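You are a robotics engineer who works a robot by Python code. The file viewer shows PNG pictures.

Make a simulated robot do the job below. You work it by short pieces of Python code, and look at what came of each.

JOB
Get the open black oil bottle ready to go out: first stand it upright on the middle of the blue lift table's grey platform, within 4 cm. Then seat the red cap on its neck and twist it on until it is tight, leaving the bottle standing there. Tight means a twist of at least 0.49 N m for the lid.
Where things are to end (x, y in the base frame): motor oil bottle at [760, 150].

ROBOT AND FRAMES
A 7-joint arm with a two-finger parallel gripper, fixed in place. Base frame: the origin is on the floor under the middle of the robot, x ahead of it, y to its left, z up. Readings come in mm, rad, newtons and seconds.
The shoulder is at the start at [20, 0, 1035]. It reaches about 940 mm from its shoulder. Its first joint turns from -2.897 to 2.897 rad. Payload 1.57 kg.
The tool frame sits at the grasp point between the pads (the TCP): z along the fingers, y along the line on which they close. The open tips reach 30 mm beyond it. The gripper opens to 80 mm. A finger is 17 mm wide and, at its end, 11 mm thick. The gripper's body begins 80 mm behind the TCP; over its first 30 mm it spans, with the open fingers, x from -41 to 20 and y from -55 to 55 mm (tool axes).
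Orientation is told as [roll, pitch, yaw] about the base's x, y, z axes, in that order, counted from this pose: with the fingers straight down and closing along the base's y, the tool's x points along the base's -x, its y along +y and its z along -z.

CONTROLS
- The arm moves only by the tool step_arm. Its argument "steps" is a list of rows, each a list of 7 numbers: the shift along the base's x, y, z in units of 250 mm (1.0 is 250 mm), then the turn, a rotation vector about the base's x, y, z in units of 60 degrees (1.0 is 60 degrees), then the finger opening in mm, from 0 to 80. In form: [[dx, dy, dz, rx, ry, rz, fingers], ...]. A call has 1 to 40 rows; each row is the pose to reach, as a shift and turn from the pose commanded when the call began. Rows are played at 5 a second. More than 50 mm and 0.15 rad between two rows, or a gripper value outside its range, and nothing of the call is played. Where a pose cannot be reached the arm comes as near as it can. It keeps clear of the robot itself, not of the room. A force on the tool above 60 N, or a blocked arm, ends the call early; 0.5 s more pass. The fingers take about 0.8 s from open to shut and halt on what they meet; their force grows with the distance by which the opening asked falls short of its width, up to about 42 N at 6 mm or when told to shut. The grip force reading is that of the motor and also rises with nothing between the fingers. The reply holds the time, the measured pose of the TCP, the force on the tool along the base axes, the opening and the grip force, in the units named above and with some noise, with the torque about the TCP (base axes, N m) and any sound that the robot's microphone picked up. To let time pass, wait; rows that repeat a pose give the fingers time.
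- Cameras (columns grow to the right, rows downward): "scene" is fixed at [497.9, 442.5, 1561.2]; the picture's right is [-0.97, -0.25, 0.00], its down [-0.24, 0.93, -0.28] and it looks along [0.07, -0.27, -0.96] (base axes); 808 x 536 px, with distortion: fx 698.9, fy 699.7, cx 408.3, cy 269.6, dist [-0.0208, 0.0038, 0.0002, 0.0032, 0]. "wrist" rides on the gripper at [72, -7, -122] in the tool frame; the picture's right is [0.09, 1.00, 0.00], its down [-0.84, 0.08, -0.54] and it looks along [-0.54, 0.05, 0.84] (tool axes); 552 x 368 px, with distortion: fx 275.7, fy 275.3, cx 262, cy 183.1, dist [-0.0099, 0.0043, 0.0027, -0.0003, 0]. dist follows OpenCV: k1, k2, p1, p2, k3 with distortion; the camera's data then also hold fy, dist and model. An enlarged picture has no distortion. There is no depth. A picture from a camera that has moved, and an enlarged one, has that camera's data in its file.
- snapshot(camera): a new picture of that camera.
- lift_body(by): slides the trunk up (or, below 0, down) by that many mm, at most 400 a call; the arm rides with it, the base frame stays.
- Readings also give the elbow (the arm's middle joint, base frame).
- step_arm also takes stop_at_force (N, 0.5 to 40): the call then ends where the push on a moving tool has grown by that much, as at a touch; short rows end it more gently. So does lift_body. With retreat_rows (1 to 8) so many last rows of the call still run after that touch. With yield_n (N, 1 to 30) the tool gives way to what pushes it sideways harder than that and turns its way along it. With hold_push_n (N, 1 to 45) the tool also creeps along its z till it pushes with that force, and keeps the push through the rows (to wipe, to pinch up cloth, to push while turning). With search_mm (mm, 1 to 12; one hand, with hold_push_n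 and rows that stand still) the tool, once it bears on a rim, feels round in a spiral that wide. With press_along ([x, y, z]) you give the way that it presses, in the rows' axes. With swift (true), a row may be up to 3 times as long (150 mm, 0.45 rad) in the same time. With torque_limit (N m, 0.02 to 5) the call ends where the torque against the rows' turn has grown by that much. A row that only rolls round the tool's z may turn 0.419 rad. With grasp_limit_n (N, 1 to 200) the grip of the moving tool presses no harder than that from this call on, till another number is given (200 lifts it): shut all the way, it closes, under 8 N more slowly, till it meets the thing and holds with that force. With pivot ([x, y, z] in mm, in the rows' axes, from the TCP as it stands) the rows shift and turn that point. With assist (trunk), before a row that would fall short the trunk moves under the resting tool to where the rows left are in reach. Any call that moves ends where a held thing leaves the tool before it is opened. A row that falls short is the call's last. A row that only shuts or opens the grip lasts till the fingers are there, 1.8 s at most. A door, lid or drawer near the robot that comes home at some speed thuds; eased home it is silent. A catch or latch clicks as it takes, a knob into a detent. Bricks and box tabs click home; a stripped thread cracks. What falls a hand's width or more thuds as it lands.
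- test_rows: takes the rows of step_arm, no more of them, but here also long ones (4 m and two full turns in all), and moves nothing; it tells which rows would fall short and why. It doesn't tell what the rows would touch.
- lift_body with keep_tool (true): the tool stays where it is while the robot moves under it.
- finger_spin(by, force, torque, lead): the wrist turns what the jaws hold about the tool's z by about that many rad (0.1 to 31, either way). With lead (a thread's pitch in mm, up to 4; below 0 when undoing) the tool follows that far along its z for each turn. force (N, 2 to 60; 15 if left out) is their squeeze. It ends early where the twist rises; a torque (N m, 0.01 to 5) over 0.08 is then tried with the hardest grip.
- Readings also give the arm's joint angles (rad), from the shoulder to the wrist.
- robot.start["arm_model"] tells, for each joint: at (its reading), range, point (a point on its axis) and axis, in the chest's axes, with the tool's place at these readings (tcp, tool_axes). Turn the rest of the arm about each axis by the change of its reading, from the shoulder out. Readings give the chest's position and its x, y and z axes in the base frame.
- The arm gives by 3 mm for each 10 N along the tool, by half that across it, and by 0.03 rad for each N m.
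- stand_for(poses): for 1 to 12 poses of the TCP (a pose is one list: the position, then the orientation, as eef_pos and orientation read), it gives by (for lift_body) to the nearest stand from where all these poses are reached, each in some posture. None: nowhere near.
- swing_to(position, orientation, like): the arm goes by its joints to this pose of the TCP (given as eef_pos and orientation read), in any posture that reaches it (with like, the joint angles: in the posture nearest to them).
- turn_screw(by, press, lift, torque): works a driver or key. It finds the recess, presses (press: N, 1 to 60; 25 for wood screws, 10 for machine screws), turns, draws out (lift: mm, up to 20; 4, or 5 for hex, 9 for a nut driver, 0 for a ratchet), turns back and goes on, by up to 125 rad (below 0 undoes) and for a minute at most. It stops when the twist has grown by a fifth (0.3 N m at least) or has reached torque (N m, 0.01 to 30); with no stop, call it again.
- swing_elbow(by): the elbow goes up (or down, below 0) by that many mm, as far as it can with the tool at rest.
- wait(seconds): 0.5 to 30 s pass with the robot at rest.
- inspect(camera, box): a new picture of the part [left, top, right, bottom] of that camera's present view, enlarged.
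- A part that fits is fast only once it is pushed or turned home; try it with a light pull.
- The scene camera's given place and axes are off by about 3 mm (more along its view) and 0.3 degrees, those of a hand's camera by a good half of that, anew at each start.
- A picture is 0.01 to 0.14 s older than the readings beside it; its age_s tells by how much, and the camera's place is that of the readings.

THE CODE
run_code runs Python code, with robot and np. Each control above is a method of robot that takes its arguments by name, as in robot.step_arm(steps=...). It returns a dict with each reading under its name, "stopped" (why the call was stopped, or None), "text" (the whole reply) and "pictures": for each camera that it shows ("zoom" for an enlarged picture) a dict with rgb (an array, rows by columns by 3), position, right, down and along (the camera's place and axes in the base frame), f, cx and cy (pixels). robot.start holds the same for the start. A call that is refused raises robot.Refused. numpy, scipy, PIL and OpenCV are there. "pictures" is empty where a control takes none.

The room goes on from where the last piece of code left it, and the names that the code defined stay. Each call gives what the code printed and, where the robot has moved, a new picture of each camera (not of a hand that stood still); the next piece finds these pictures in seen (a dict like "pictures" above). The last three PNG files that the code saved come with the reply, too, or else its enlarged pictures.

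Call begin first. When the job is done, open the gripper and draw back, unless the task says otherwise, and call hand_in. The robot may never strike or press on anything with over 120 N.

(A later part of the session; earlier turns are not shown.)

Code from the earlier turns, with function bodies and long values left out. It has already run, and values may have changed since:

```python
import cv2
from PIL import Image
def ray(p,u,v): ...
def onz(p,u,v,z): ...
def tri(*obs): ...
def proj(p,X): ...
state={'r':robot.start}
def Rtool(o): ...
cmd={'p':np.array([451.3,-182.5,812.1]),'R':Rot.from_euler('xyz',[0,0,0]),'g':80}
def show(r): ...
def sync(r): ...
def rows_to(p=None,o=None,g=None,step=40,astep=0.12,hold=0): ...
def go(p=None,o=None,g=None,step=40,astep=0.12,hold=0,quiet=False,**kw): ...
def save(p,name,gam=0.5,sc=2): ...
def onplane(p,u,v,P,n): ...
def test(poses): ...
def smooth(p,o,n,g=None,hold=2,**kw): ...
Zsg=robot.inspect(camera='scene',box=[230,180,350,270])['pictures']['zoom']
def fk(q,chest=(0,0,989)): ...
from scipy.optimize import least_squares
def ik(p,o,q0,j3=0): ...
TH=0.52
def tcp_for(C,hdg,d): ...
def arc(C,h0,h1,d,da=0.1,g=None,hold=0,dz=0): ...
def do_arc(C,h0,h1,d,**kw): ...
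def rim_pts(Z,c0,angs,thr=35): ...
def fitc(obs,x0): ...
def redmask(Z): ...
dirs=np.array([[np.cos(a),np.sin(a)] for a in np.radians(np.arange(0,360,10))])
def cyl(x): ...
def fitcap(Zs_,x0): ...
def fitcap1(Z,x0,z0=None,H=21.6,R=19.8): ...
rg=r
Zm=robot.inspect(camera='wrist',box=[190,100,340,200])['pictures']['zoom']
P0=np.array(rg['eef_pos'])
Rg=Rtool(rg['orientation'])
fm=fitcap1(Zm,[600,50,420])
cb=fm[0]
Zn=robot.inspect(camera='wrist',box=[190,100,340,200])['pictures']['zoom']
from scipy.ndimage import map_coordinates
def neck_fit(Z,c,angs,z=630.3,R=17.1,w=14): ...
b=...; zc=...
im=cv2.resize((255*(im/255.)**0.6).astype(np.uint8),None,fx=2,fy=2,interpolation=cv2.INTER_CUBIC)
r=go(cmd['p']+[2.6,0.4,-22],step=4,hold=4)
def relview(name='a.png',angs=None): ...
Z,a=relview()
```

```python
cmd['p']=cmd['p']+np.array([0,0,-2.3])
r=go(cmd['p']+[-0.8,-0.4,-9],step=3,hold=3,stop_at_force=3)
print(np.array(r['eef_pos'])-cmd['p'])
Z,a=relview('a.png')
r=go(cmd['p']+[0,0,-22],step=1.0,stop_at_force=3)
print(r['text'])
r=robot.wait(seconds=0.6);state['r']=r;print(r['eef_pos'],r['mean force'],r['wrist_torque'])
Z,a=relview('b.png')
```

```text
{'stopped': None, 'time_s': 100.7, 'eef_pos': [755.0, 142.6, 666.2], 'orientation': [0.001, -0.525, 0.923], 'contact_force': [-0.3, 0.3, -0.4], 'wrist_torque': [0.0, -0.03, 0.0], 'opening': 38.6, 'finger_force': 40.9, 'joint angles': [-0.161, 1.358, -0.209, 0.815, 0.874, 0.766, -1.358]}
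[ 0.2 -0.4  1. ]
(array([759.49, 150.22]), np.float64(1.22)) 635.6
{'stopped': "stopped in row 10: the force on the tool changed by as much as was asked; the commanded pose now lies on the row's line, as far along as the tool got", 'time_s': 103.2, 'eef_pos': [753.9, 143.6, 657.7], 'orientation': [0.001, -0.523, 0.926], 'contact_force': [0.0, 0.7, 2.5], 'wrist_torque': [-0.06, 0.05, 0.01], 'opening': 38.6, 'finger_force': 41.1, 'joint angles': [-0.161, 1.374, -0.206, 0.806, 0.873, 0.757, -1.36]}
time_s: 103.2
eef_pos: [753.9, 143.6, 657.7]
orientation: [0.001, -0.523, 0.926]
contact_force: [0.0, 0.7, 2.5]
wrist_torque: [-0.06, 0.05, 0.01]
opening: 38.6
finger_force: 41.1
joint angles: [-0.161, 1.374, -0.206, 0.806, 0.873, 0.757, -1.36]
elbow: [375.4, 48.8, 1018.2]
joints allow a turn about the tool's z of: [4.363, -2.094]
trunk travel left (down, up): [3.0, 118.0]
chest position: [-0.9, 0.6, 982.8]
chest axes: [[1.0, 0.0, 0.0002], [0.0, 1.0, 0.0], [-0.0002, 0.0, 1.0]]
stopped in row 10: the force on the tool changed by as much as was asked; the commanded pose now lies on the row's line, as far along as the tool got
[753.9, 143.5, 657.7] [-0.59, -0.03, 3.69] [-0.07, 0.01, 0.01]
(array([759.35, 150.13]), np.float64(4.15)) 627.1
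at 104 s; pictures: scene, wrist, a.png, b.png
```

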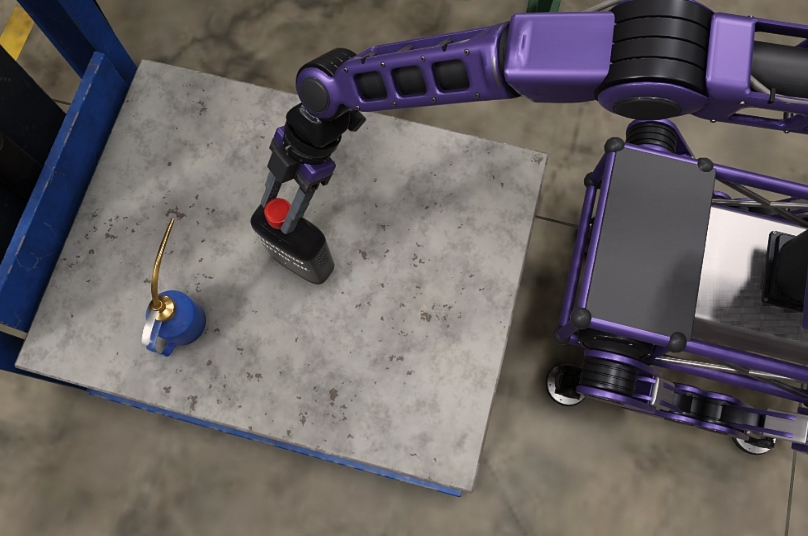

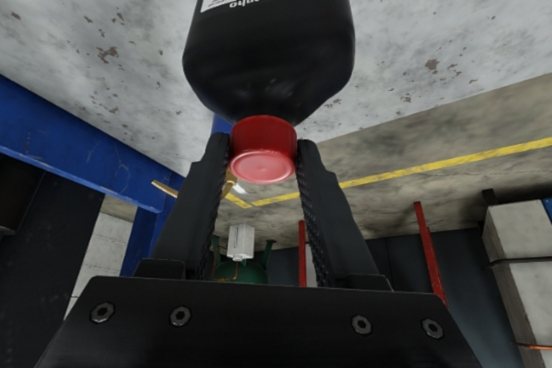

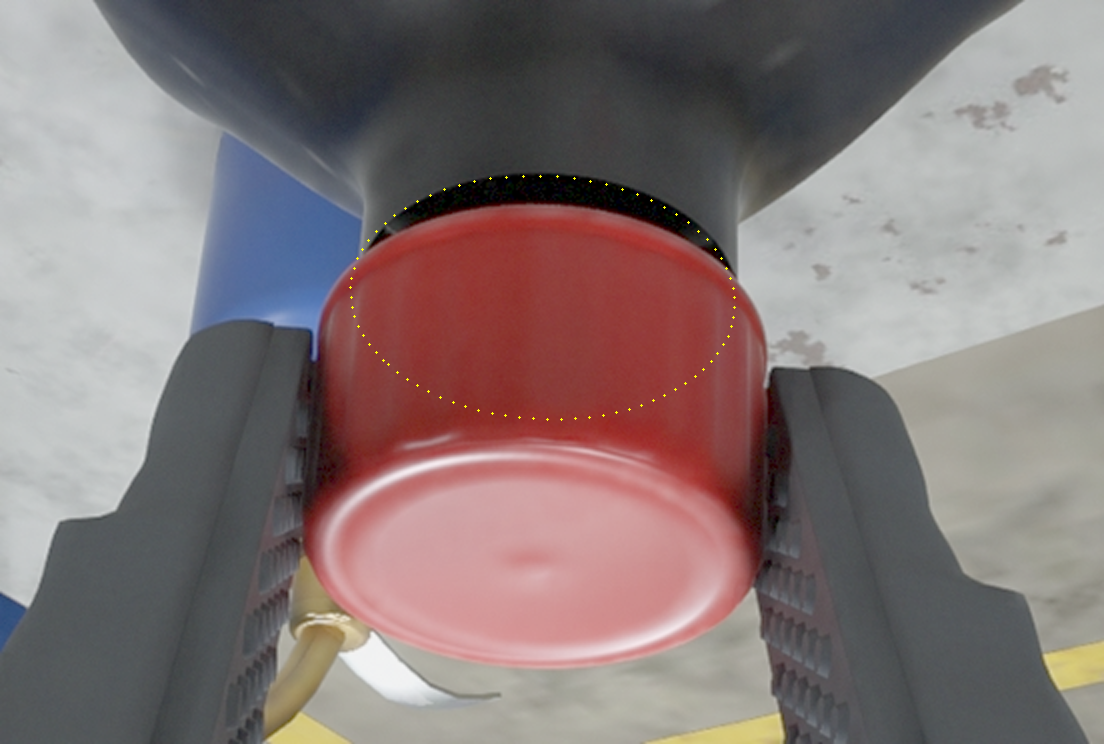

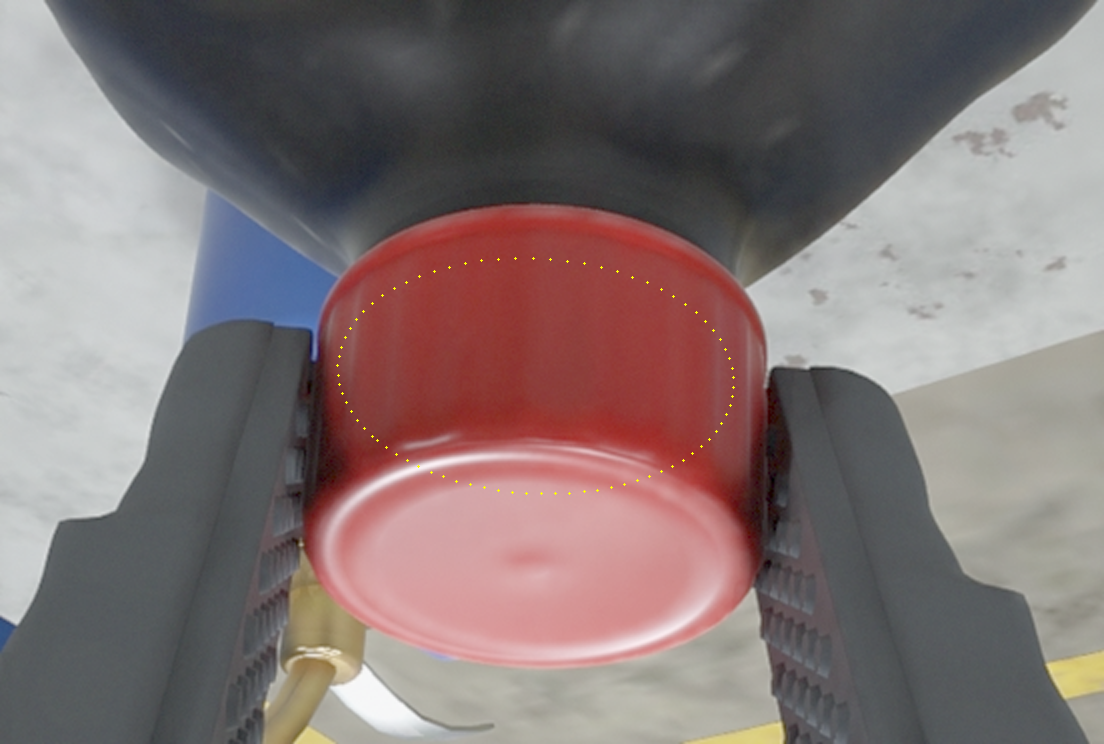

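```python
def avg(n=6):
    F=[];T_=[];P=[];O=[]
    for i in range(n):
        r=robot.wait(seconds=0.5);F.append(r['mean force']);T_.append(r['wrist_torque']);P.append(r['eef_pos']);O.append(r['orientation'])
    state['r']=r
    out=[np.mean(x,0) for x in (P,O,F,T_)]
    print('P',out[0].round(1),'O',out[1].round(3),'F',out[2].round(2),'T',out[3].round(3));return out
A=avg(8)
Zs2=robot.inspect(camera='scene',box=[230,180,350,270])['pictures']['zoom']
Zs3=robot.inspect(camera='scene',box=[240,230,350,300])['pictures']['zoom']
bl=(0.5*Zs2['rgb']+0.5*Zsg['rgb']).astype(np.uint8)
save({'rgb':bl},'a.png',sc=1.5);save(Zs2,'b.png',sc=1.5);save(Zs3,'c.png',sc=1.2)
```

```text
P [753.9 143.5 657.7] O [-0.    -0.524  0.926] F [-0.63 -0.07  4.01] T [-0.048  0.02   0.012]
at 108 s; pictures: scene, wrist, a.png, b.png, c.png
```

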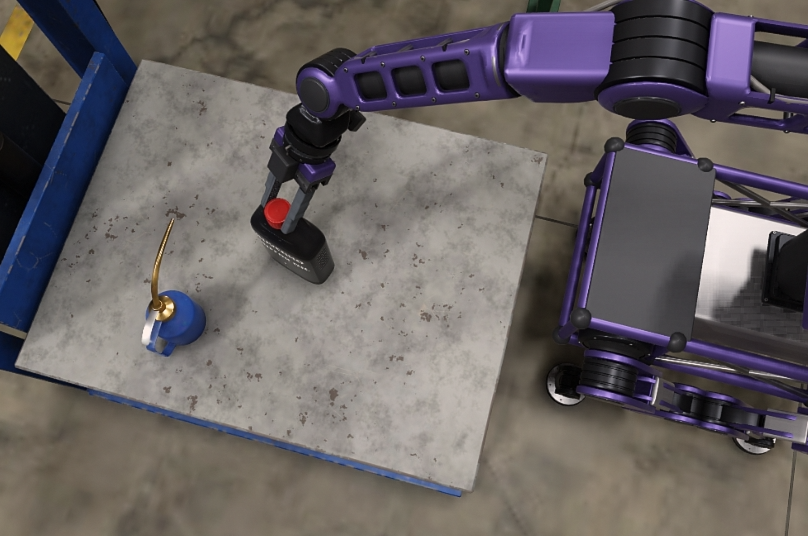

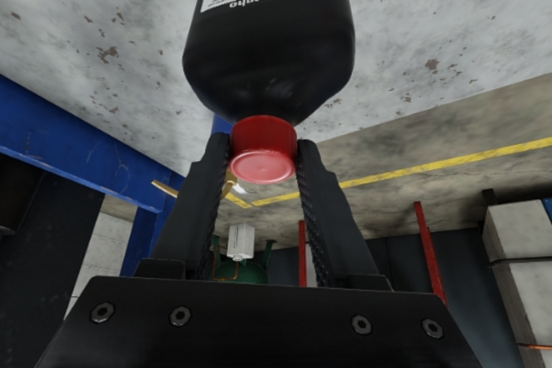

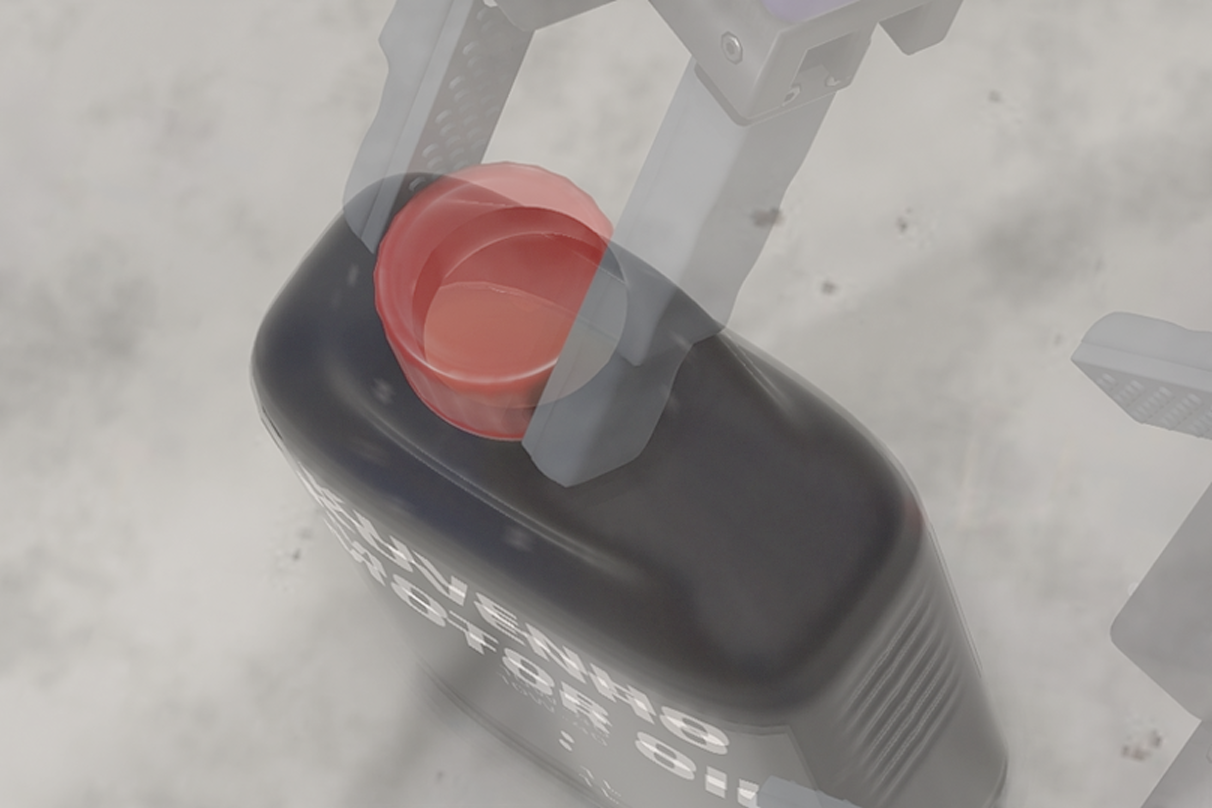

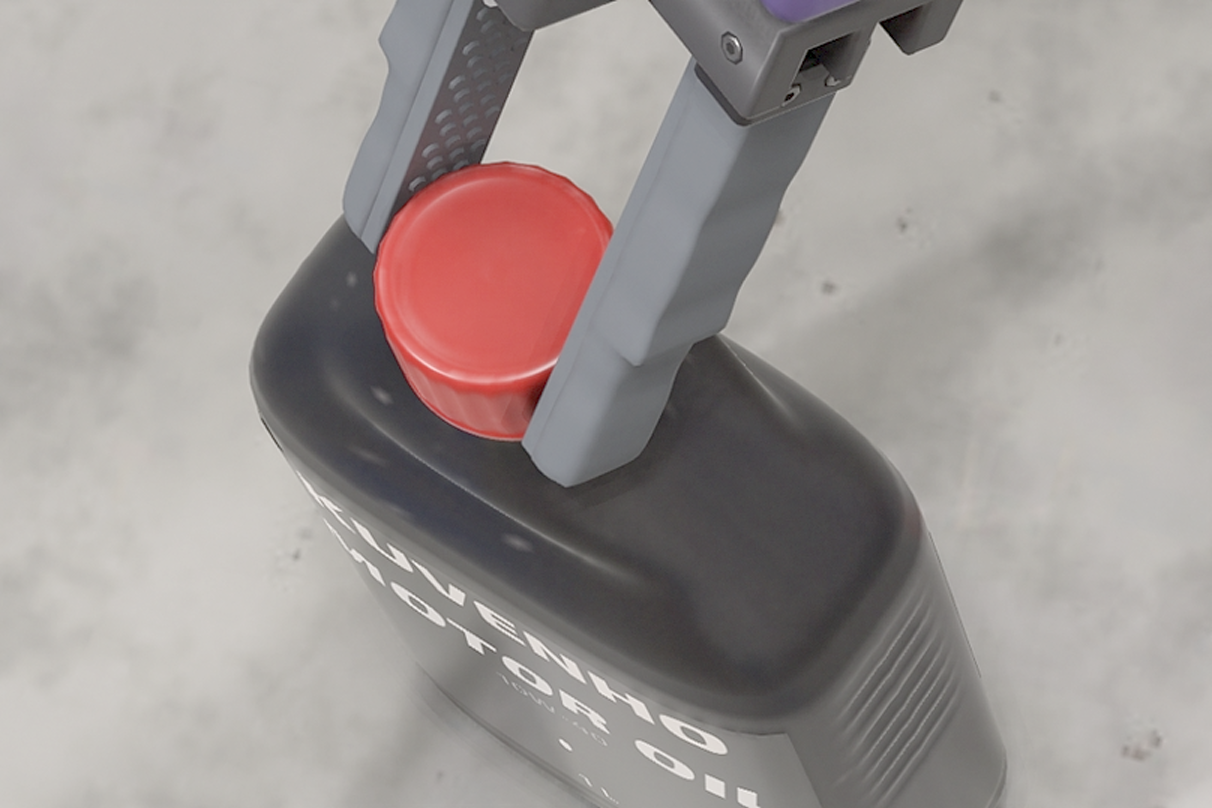

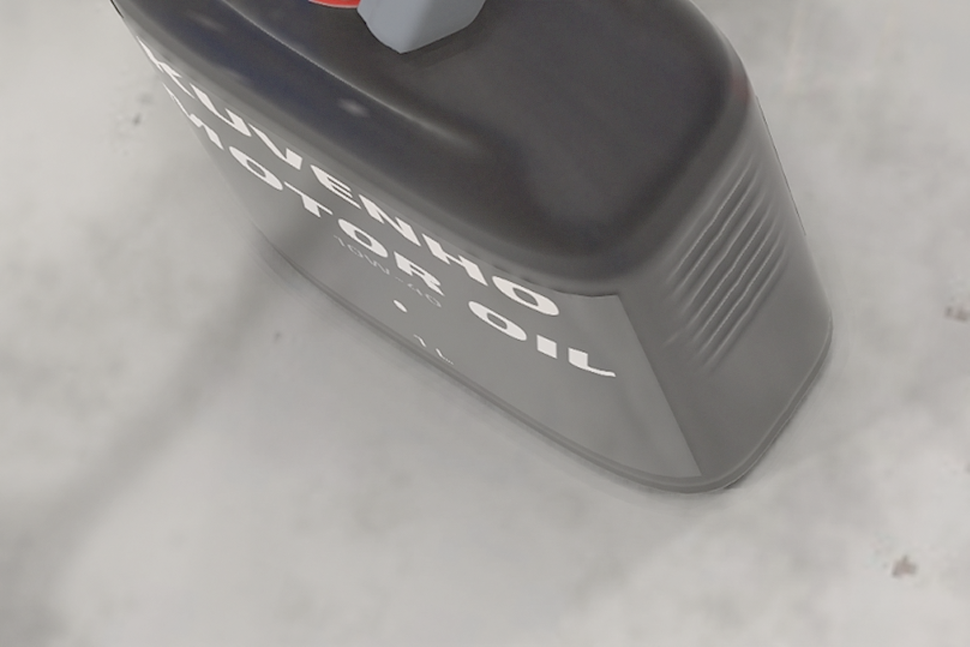

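```python
g0=cv2.cvtColor((255*(Zsg['rgb']/255.)**.5).astype(np.uint8),cv2.COLOR_RGB2GRAY);g1=cv2.cvtColor((255*(Zs2['rgb']/255.)**.5).astype(np.uint8),cv2.COLOR_RGB2GRAY)
pts=np.array([(215,330),(270,365),(340,405),(410,455),(465,485),(365,470),(378,493),(395,520),(280,405),(600,440),(640,520),(170,245),(512,143),(551,192),(780,495),(346,356),(257,258)],np.float32)
p1,st,_=cv2.calcOpticalFlowPyrLK(g0,g1,pts.reshape(-1,1,2),None,winSize=(35,35),maxLevel=2)
for a,b in zip(pts,p1[:,0]): print(a,(b-a).round(1))
print(Zsg['f'],Zsg['position'],Zs2['position'])
```

```text
[215. 330.] [-1.4  5.6]
[270. 365.] [-1.4  5.6]
[340. 405.] [-1.4  5.5]
[410. 455.] [-1.4  5.6]
[465. 485.] [-1.3  5.6]
[365. 470.] [-1.4  5.4]
[378. 493.] [-1.5  5.2]
[395. 520.] [-1.5  5.2]
[280. 405.] [-1.5  5.4]
[600. 440.] [-0.8  4.8]
[640. 520.] [ 3.6 -3.1]
[170. 245.] [-1.5  5.5]
[512. 143.] [ -63.  -142.8]
[551. 192.] [-348.5 -265.7]
[780. 495.] [102.  -39.5]
[346. 356.] [-1.7  5.7]
[257. 258.] [-32.7 -19.5]
4171.9 [ 497.9  442.5 1561.2] [ 497.9  442.5 1561.2]
at 108 s; pictures: none, as the robot has not moved
```

```python
def rel(d=(0,0,0),rv=(0,0,0),n=1,hold=3,g=None,**kw):
    g=cmd['g'] if g is None else g
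    d=np.array(d,float);rv=np.array(rv,float)
    rows=[[float(x) for x in list(d*i/n/250)+list(rv*i/n/(np.pi/3))+[g]] for i in range(1,n+1)]
    r=robot.step_arm(steps=rows+[rows[-1]]*hold,**kw);cmd['g']=g;state['r']=r
    print(r['stopped'],r['eef_pos'],r['orientation'],'F',r.get('mean force',r['contact_force']),'T',r['wrist_torque'],r['opening'],[l for l in r['text'].split('\n') if 'sound' in l or 'heard' in l])
    return r
for i in range(6):
    r=rel((0,0,-1))
    if r['mean force'][2]>10:break
A=avg(6)
Z,a=relview('b.png')
```

```text
None [754.0, 143.2, 657.7] [0.0, -0.526, 0.925] F [-2.14, 0.98, 7.62] T [-0.03, 0.06, 0.01] 38.6 []
None [754.0, 143.5, 657.7] [-0.002, -0.526, 0.925] F [-2.39, -0.2, 9.66] T [-0.05, 0.08, 0.02] 38.6 []
None [754.1, 143.3, 657.7] [0.0, -0.526, 0.925] F [-2.77, 0.61, 11.07] T [-0.03, 0.1, -0.02] 38.6 []
P [754.2 143.3 657.7] O [ 0.    -0.526  0.925] F [-2.99  0.79 10.52] T [-0.05   0.112  0.005]
(array([759.65, 152.19]), np.float64(4.29)) 627.1
at 114 s; pictures: scene, wrist, b.png
```

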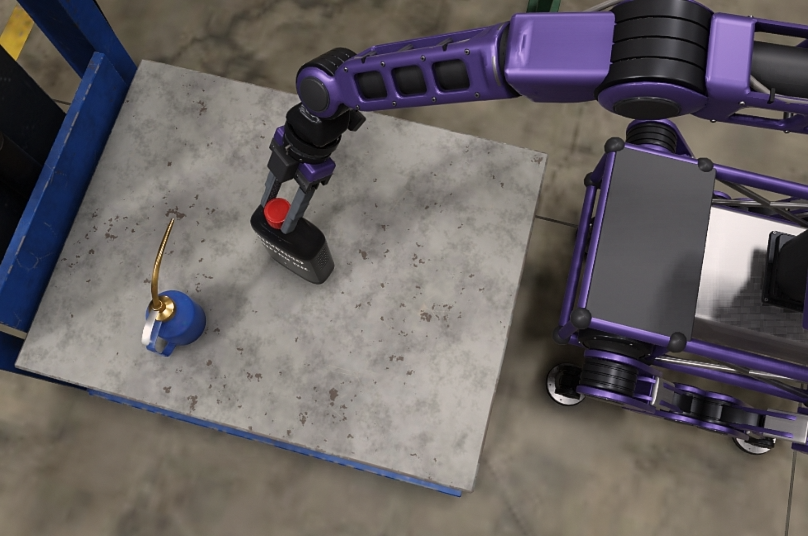

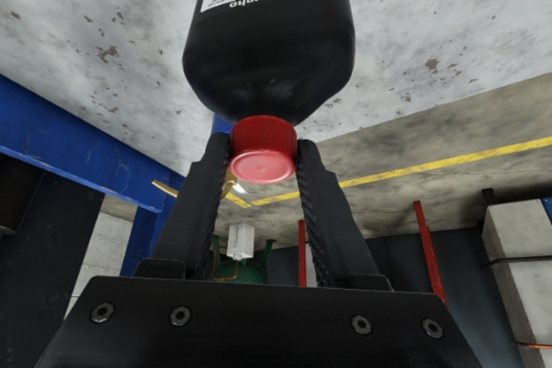

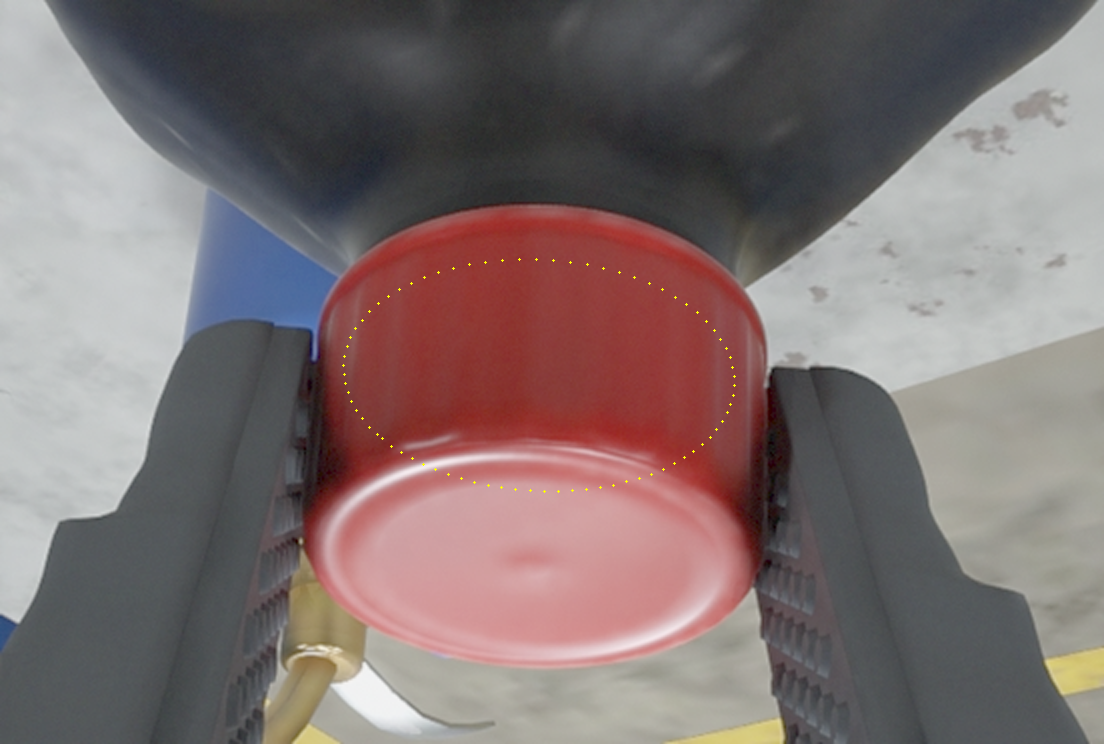

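```python
for i in range(8):
    r=rel((0,0,1))
    if r['mean force'][2]<-2.5:break
Z,a=relview('b.png')
Zs4=robot.inspect(camera='scene',box=[230,180,350,270])['pictures']['zoom']
def flow(Za,Zb_,pts=pts[[0,1,2,3,4,5,6,7,8,11]]):
    G=[cv2.cvtColor((255*(Z['rgb']/255.)**.5).astype(np.uint8),cv2.COLOR_RGB2GRAY) for Z in (Za,Zb_)]
    p1,st,_=cv2.calcOpticalFlowPyrLK(G[0],G[1],pts.reshape(-1,1,2),None,winSize=(35,35),maxLevel=3)
    print((p1[:,0]-pts).round(1).tolist())
flow(Zs2,Zs4)
```

```text
None [754.3, 143.2, 657.7] [0.0, -0.528, 0.925] F [-2.63, 0.96, 8.85] T [-0.03, 0.07, -0.04] 38.6 []
None [754.3, 143.1, 657.7] [0.002, -0.527, 0.923] F [-2.17, 0.91, 7.31] T [0.0, 0.08, -0.01] 38.6 []
None [754.3, 143.1, 657.7] [0.001, -0.525, 0.926] F [-2.35, 0.84, 7.34] T [-0.03, 0.04, 0.0] 38.6 []
None [753.9, 144.5, 657.0] [0.003, -0.526, 0.923] F [-1.06, 0.96, 4.3] T [0.03, 0.01, -0.02] 38.6 []
None [753.4, 144.4, 657.0] [-0.001, -0.527, 0.925] F [1.21, 0.51, 2.02] T [0.06, -0.05, -0.01] 38.6 []
None [753.5, 144.4, 657.0] [0.001, -0.526, 0.924] F [1.09, 0.56, 0.89] T [0.04, -0.08, 0.02] 38.6 []
None [753.6, 144.5, 657.0] [0.001, -0.524, 0.924] F [0.66, 0.56, 0.12] T [0.03, -0.05, 0.0] 38.6 []
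None [754.4, 142.6, 660.5] [0.001, -0.524, 0.924] F [0.02, -0.05, -1.81] T [-0.01, -0.01, 0.02] 38.6 []
(array([759.32, 150.45]), np.float64(1.17)) 629.9
[[0.5, -1.0], [0.5, -0.8999999761581421], [0.6000000238418579, -0.800000011920929], [0.5, -0.800000011920929], [0.4000000059604645, -0.800000011920929], [0.5, -0.800000011920929], [0.5, -0.800000011920929], [0.5, -0.800000011920929], [0.5, -0.8999999761581421], [0.6000000238418579, -0.8999999761581421]]
at 121 s; pictures: scene, wrist, b.png
```

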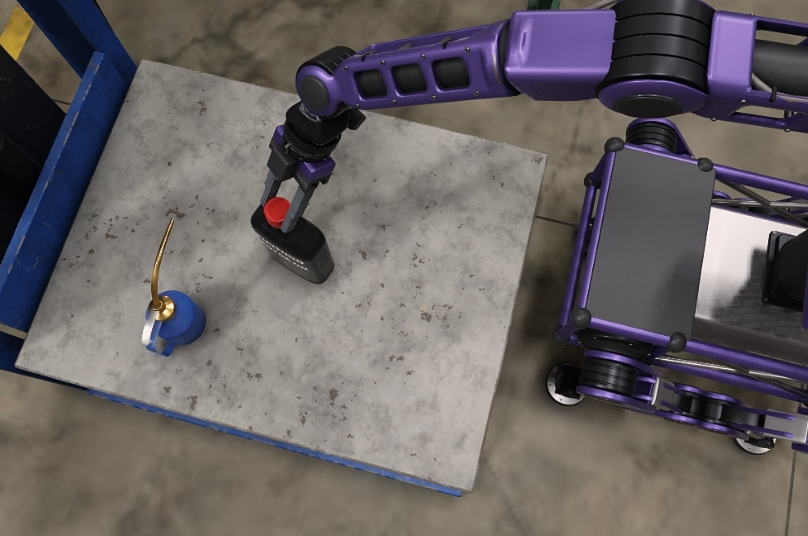

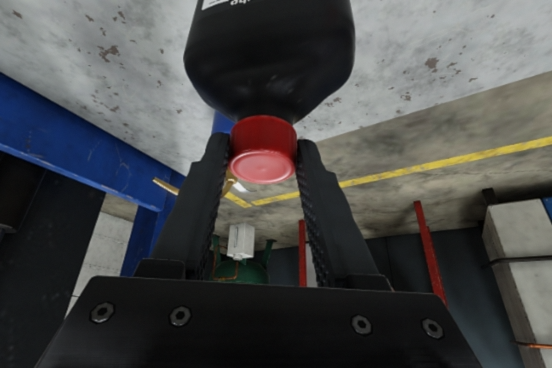

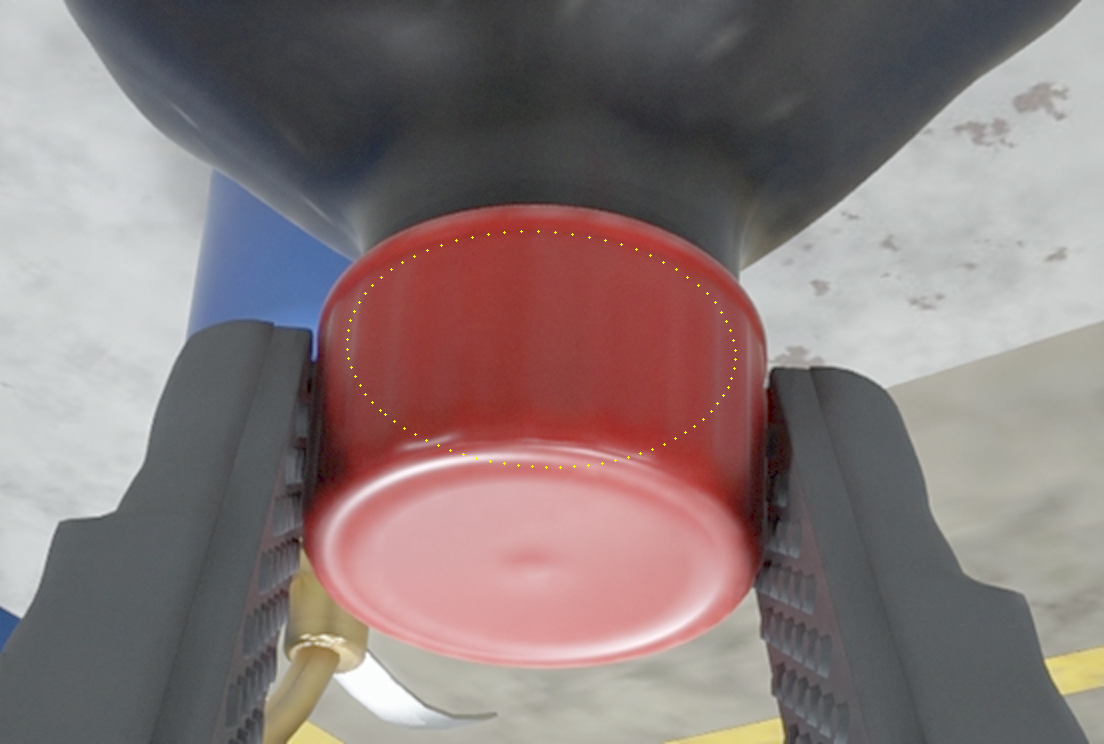

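```python
r=rel((0,0,-8),n=10,hold=0,stop_at_force=3)
A=avg(3)
OFF=10.5
def twist(ang,push,tl,da=0.06,hold=2,dz=0,**kw):
    r0=state['r'];hh=r0['orientation'][2]
    piv=[float(OFF*np.cos(hh)),float(OFF*np.sin(hh)),-20.]
    n=int(np.ceil(abs(ang)/da))
    rows=[[0,0,float(dz*i/n/250),0,0,float(ang*i/n/(np.pi/3)),cmd['g']] for i in range(1,n+1)]
    rows+=[rows[-1]]*hold
    k=dict(steps=rows,pivot=piv)
    if tl: k['torque_limit']=tl
    if push: k.update(hold_push_n=push,press_along=[0,0,-1])
    k.update(kw)
    r=robot.step_arm(**k);state['r']=r
    print(r['text']);return r
Zs5=robot.inspect(camera='scene',box=[230,180,350,270])['pictures']['zoom']
r=twist(-0.45,8,0.3)
A=avg(4)
Zs6=robot.inspect(camera='scene',box=[230,180,350,270])['pictures']['zoom']
flow(Zs5,Zs6)
Z=robot.inspect(camera='wrist',box=[200,85,330,195])['pictures']['zoom'];save(Z,'a.png');save(Zs6,'b.png',sc=1.2)
```

```text
stopped in row 6: the force on the tool changed by as much as was asked; the commanded pose now lies on the row's line, as far along as the tool got [755.0, 143.4, 658.4] [0.002, -0.526, 0.926] F [-0.7, 0.8, 2.4] T [0.03, -0.02, 0.02] 38.6 []
P [755.  143.3 658.3] O [ 0.    -0.526  0.926] F [-1.49  0.37  5.32] T [-0.02   0.05   0.007]
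time_s: 126.2
eef_pos: [752.4, 147.9, 657.9]
orientation: [0.003, -0.523, 0.476]
contact_force: [-0.6, 1.7, 6.8]
mean force: [-0.75, 1.24, 8.34]
wrist_torque: [0.05, -0.12, 0.06]
opening: 38.6
finger_force: 41.0
joint angles: [-0.295, 1.285, -0.297, 1.031, 0.946, 0.475, -0.972]
elbow: [362.9, 92.6, 1050.7]
joints allow a turn about the tool's z of: [4.014, -3.142]
trunk travel left (down, up): [2.0, 117.0]
chest position: [0.6, -0.2, 983.1]
chest axes: [[1.0, 0.0, 0.0006], [0.0, 1.0, 0.0], [-0.0006, 0.0, 1.0]]
P [752.4 147.8 657.9] O [ 0.003 -0.523  0.474] F [-0.85  1.58  6.87] T [ 0.052 -0.098  0.038]
[[-3.5, -2.5999999046325684], [-6.400000095367432, -2.0], [-7.900000095367432, 0.5], [-9.5, 3.299999952316284], [-11.100000381469727, 4.900000095367432], [-8.199999809265137, 0.6000000238418579], [-7.699999809265137, 0.5], [-7.699999809265137, 0.30000001192092896], [-6.300000190734863, -2.299999952316284], [-2.200000047683716, -3.0999999046325684]]
at 128 s; pictures: scene, wrist, a.png, b.png
```

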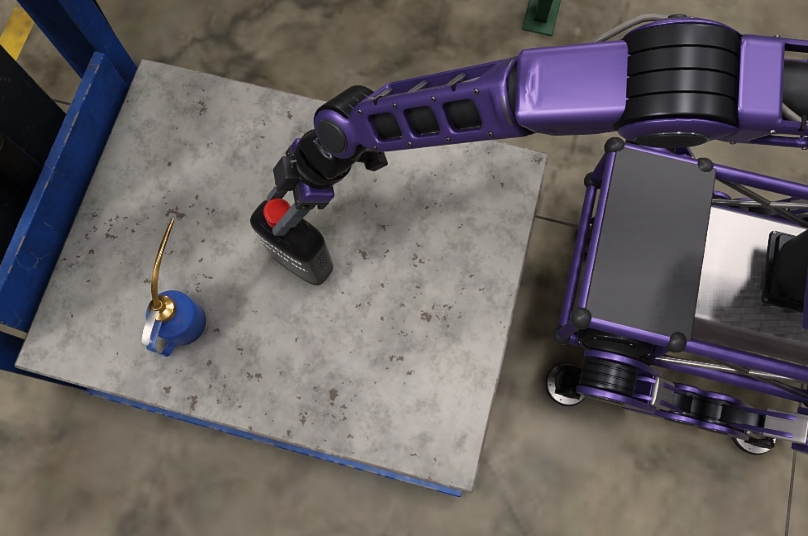

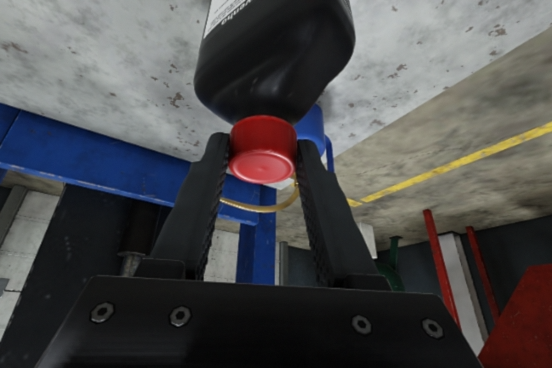

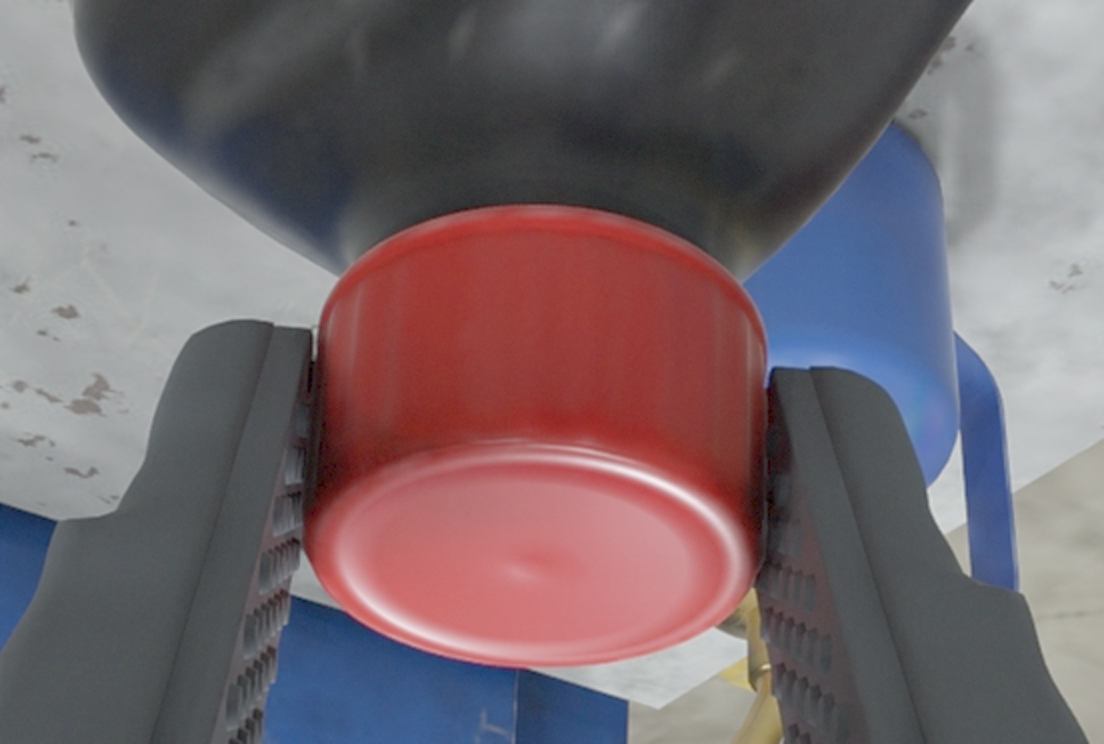

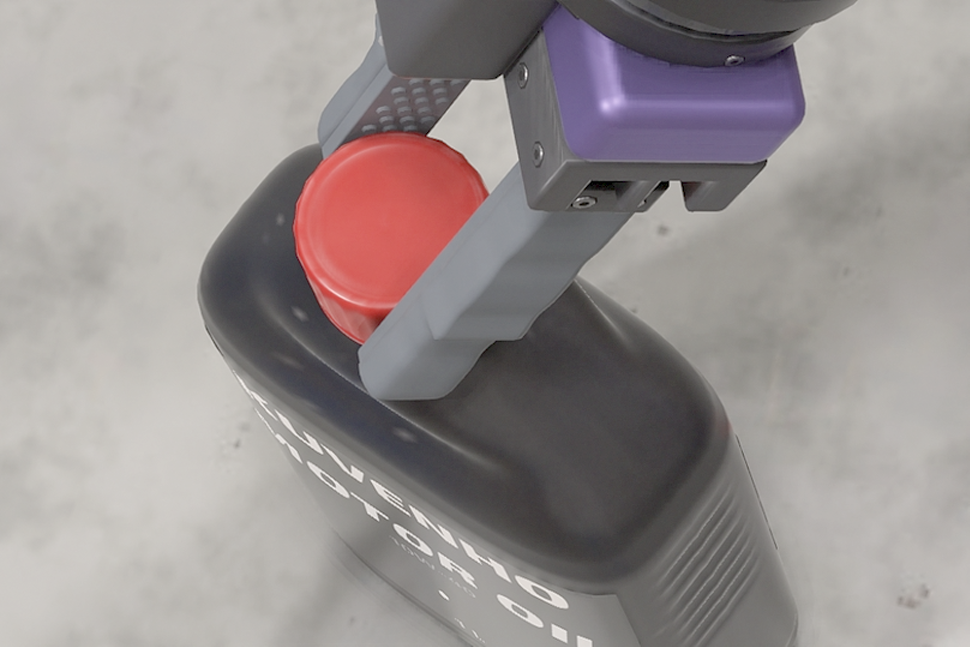

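```python
r=twist(-0.98,14,0.3)
A=avg(4)
Zs7=robot.inspect(camera='scene',box=[230,180,350,270])['pictures']['zoom']
Z=robot.inspect(camera='wrist',box=[200,85,330,195])['pictures']['zoom'];save(Z,'a.png');save(Zs7,'b.png',sc=1.2)
```

```text
time_s: 132.3
eef_pos: [753.8, 157.2, 656.3]
orientation: [0.0, -0.528, -0.506]
contact_force: [1.1, -0.2, 12.2]
mean force: [-0.33, -0.53, 14.48]
wrist_torque: [-0.14, 0.15, 0.02]
opening: 38.6
finger_force: 40.6
joint angles: [-0.667, 1.564, -1.028, 0.805, 0.841, 0.738, 0.641]
elbow: [319.9, 198.6, 967.1]
joints allow a turn about the tool's z of: [2.443, -4.189]
trunk travel left (down, up): [2.0, 117.0]
chest position: [-0.5, -0.1, 982.5]
chest axes: [[1.0, 0.0, 0.001], [0.0, 1.0, 0.0002], [-0.001, -0.0002, 1.0]]
P [753.8 157.3 656.3] O [ 0.    -0.528 -0.506] F [ 0.09  0.1  13.4 ] T [-0.122  0.175  0.018]
at 134 s; pictures: scene, wrist, a.png, b.png
```

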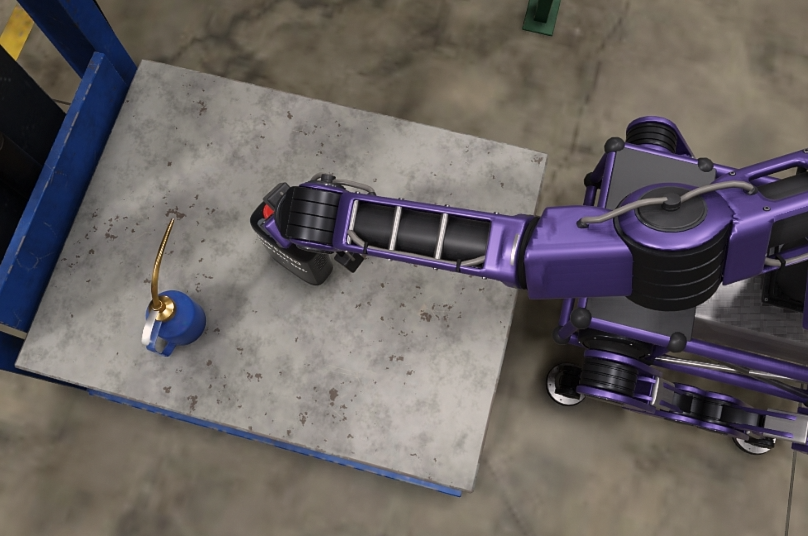

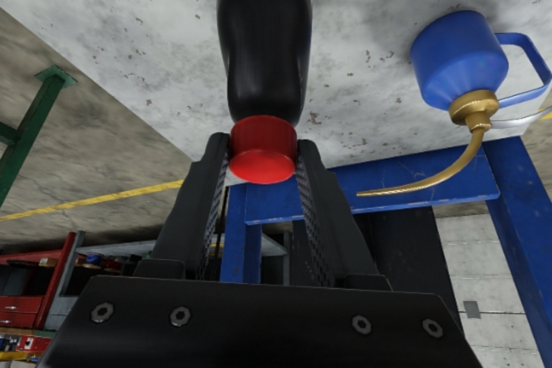

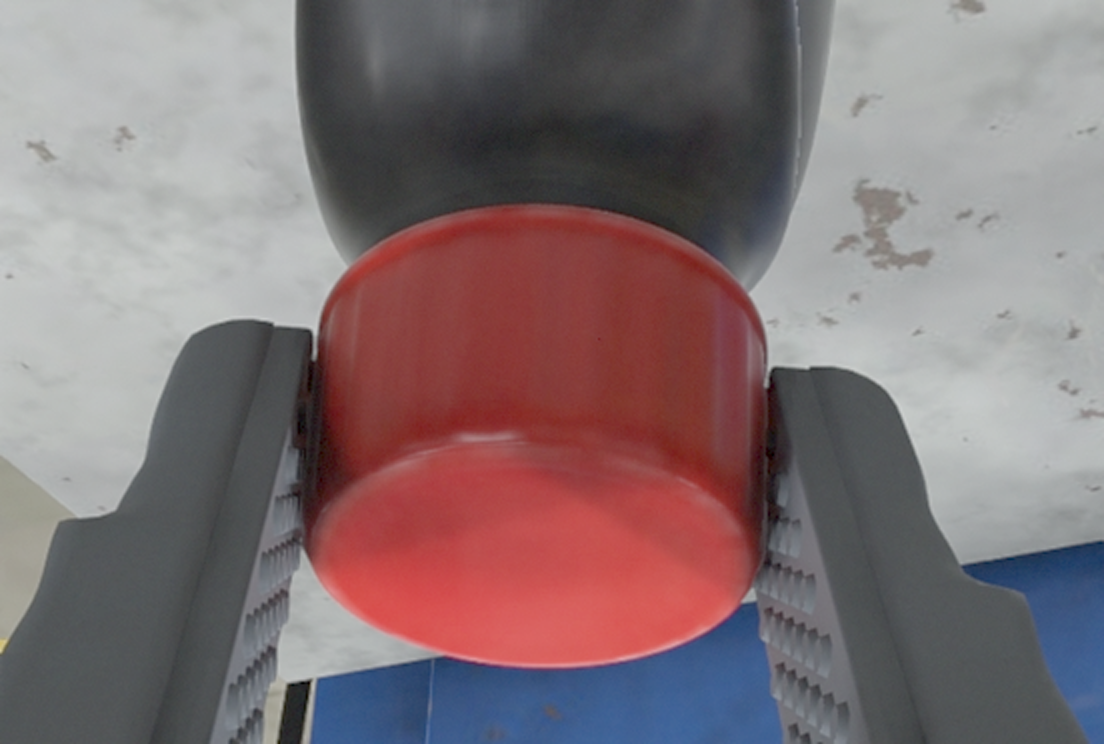

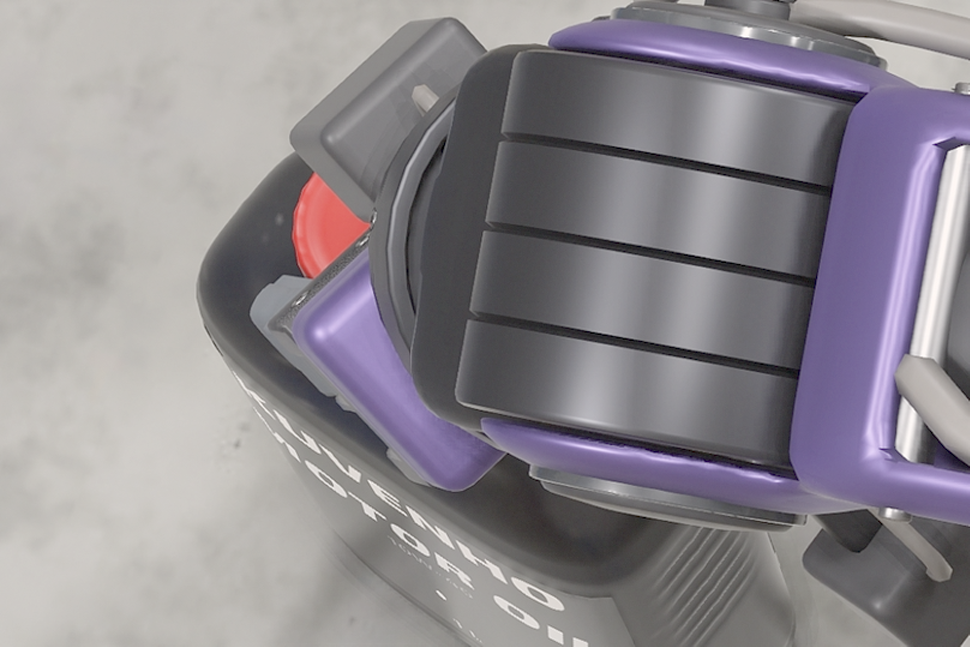

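```python
def unload(th=2.5):
    r=robot.wait(seconds=0.5);f=r['mean force'][2]
    for i in range(10):
        if f<th:break
        r=rel((0,0,float(np.clip((f-1)/4,0.8,4))),n=2,hold=3);f=r['mean force'][2]
    state['r']=r
unload()
r=rel(g=56,hold=3)
def capfit_free(z0):
    Z=robot.inspect(camera='wrist',box=[200,85,330,205])['pictures']['zoom']
    a=fitcap1(Z,[762,152,z0]);r=state['r'];hh=r['orientation'][2];d=a[0]-np.array(r['eef_pos'])
    print('cap',a,'rel h,l,z',np.round([d[0]*np.cos(hh)+d[1]*np.sin(hh),-d[0]*np.sin(hh)+d[1]*np.cos(hh),d[2]],1));return Z,a
Z,a=capfit_free(626);save(Z,'a.png')
hh=state['r']['orientation'][2]
r=twist(0.92-hh,0,0,da=0.1,hold=3)
Z,a=capfit_free(626);save(Z,'b.png')
Zs8=robot.inspect(camera='scene',box=[230,180,350,270])['pictures']['zoom'];save(Zs8,'c.png',sc=1.2)
```

```text
None [753.7, 157.0, 656.4] [0.001, -0.53, -0.507] F [0.89, 0.49, 7.92] T [-0.07, 0.1, 0.03] 38.6 []
None [753.6, 156.9, 656.4] [0.003, -0.53, -0.507] F [1.21, 0.36, 6.29] T [-0.11, 0.07, 0.0] 38.6 []
None [753.5, 156.7, 656.4] [0.003, -0.53, -0.509] F [1.39, 0.07, 4.51] T [-0.06, 0.02, 0.05] 38.6 []
None [751.5, 157.0, 658.3] [0.003, -0.53, -0.509] F [1.85, -0.39, 2.89] T [-0.11, -0.01, 0.02] 38.6 []
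None [751.9, 156.9, 658.2] [0.003, -0.526, -0.511] F [1.49, -0.16, 2.06] T [-0.13, -0.08, 0.02] 38.6 []
None [753.0, 155.6, 654.5] [-0.002, -0.521, -0.506] F [0.23, -0.01, 0.61] T [0.0, 0.02, 0.0] 56.4 []
cap (array([761.52, 152.7 , 626.12]), np.float64(0.85)) rel h,l,z [  8.9   1.6 -28.4]
time_s: 145.2
eef_pos: [754.8, 142.4, 655.6]
orientation: [0.005, -0.522, 0.915]
contact_force: [-0.5, 0.3, 0.2]
mean force: [-0.04, 0.17, 0.03]
wrist_torque: [0.02, -0.02, -0.01]
opening: 56.4
finger_force: 0.0
joint angles: [-0.127, 1.372, -0.124, 0.801, 0.771, 0.735, -1.316]
elbow: [376.3, 41.4, 1020.0]
joints allow a turn about the tool's z of: [4.363, -2.094]
trunk travel left (down, up): [2.0, 117.0]
chest position: [-0.5, -0.3, 983.0]
chest axes: [[1.0, 0.0, 0.0], [0.0, 1.0, 0.0], [0.0, 0.0, 1.0]]
cap (array([760.73, 152.13, 628.41]), np.float64(3.59)) rel h,l,z [ 11.3   1.2 -27.2]
at 145 s; pictures: scene, wrist, a.png, b.png, c.png
```

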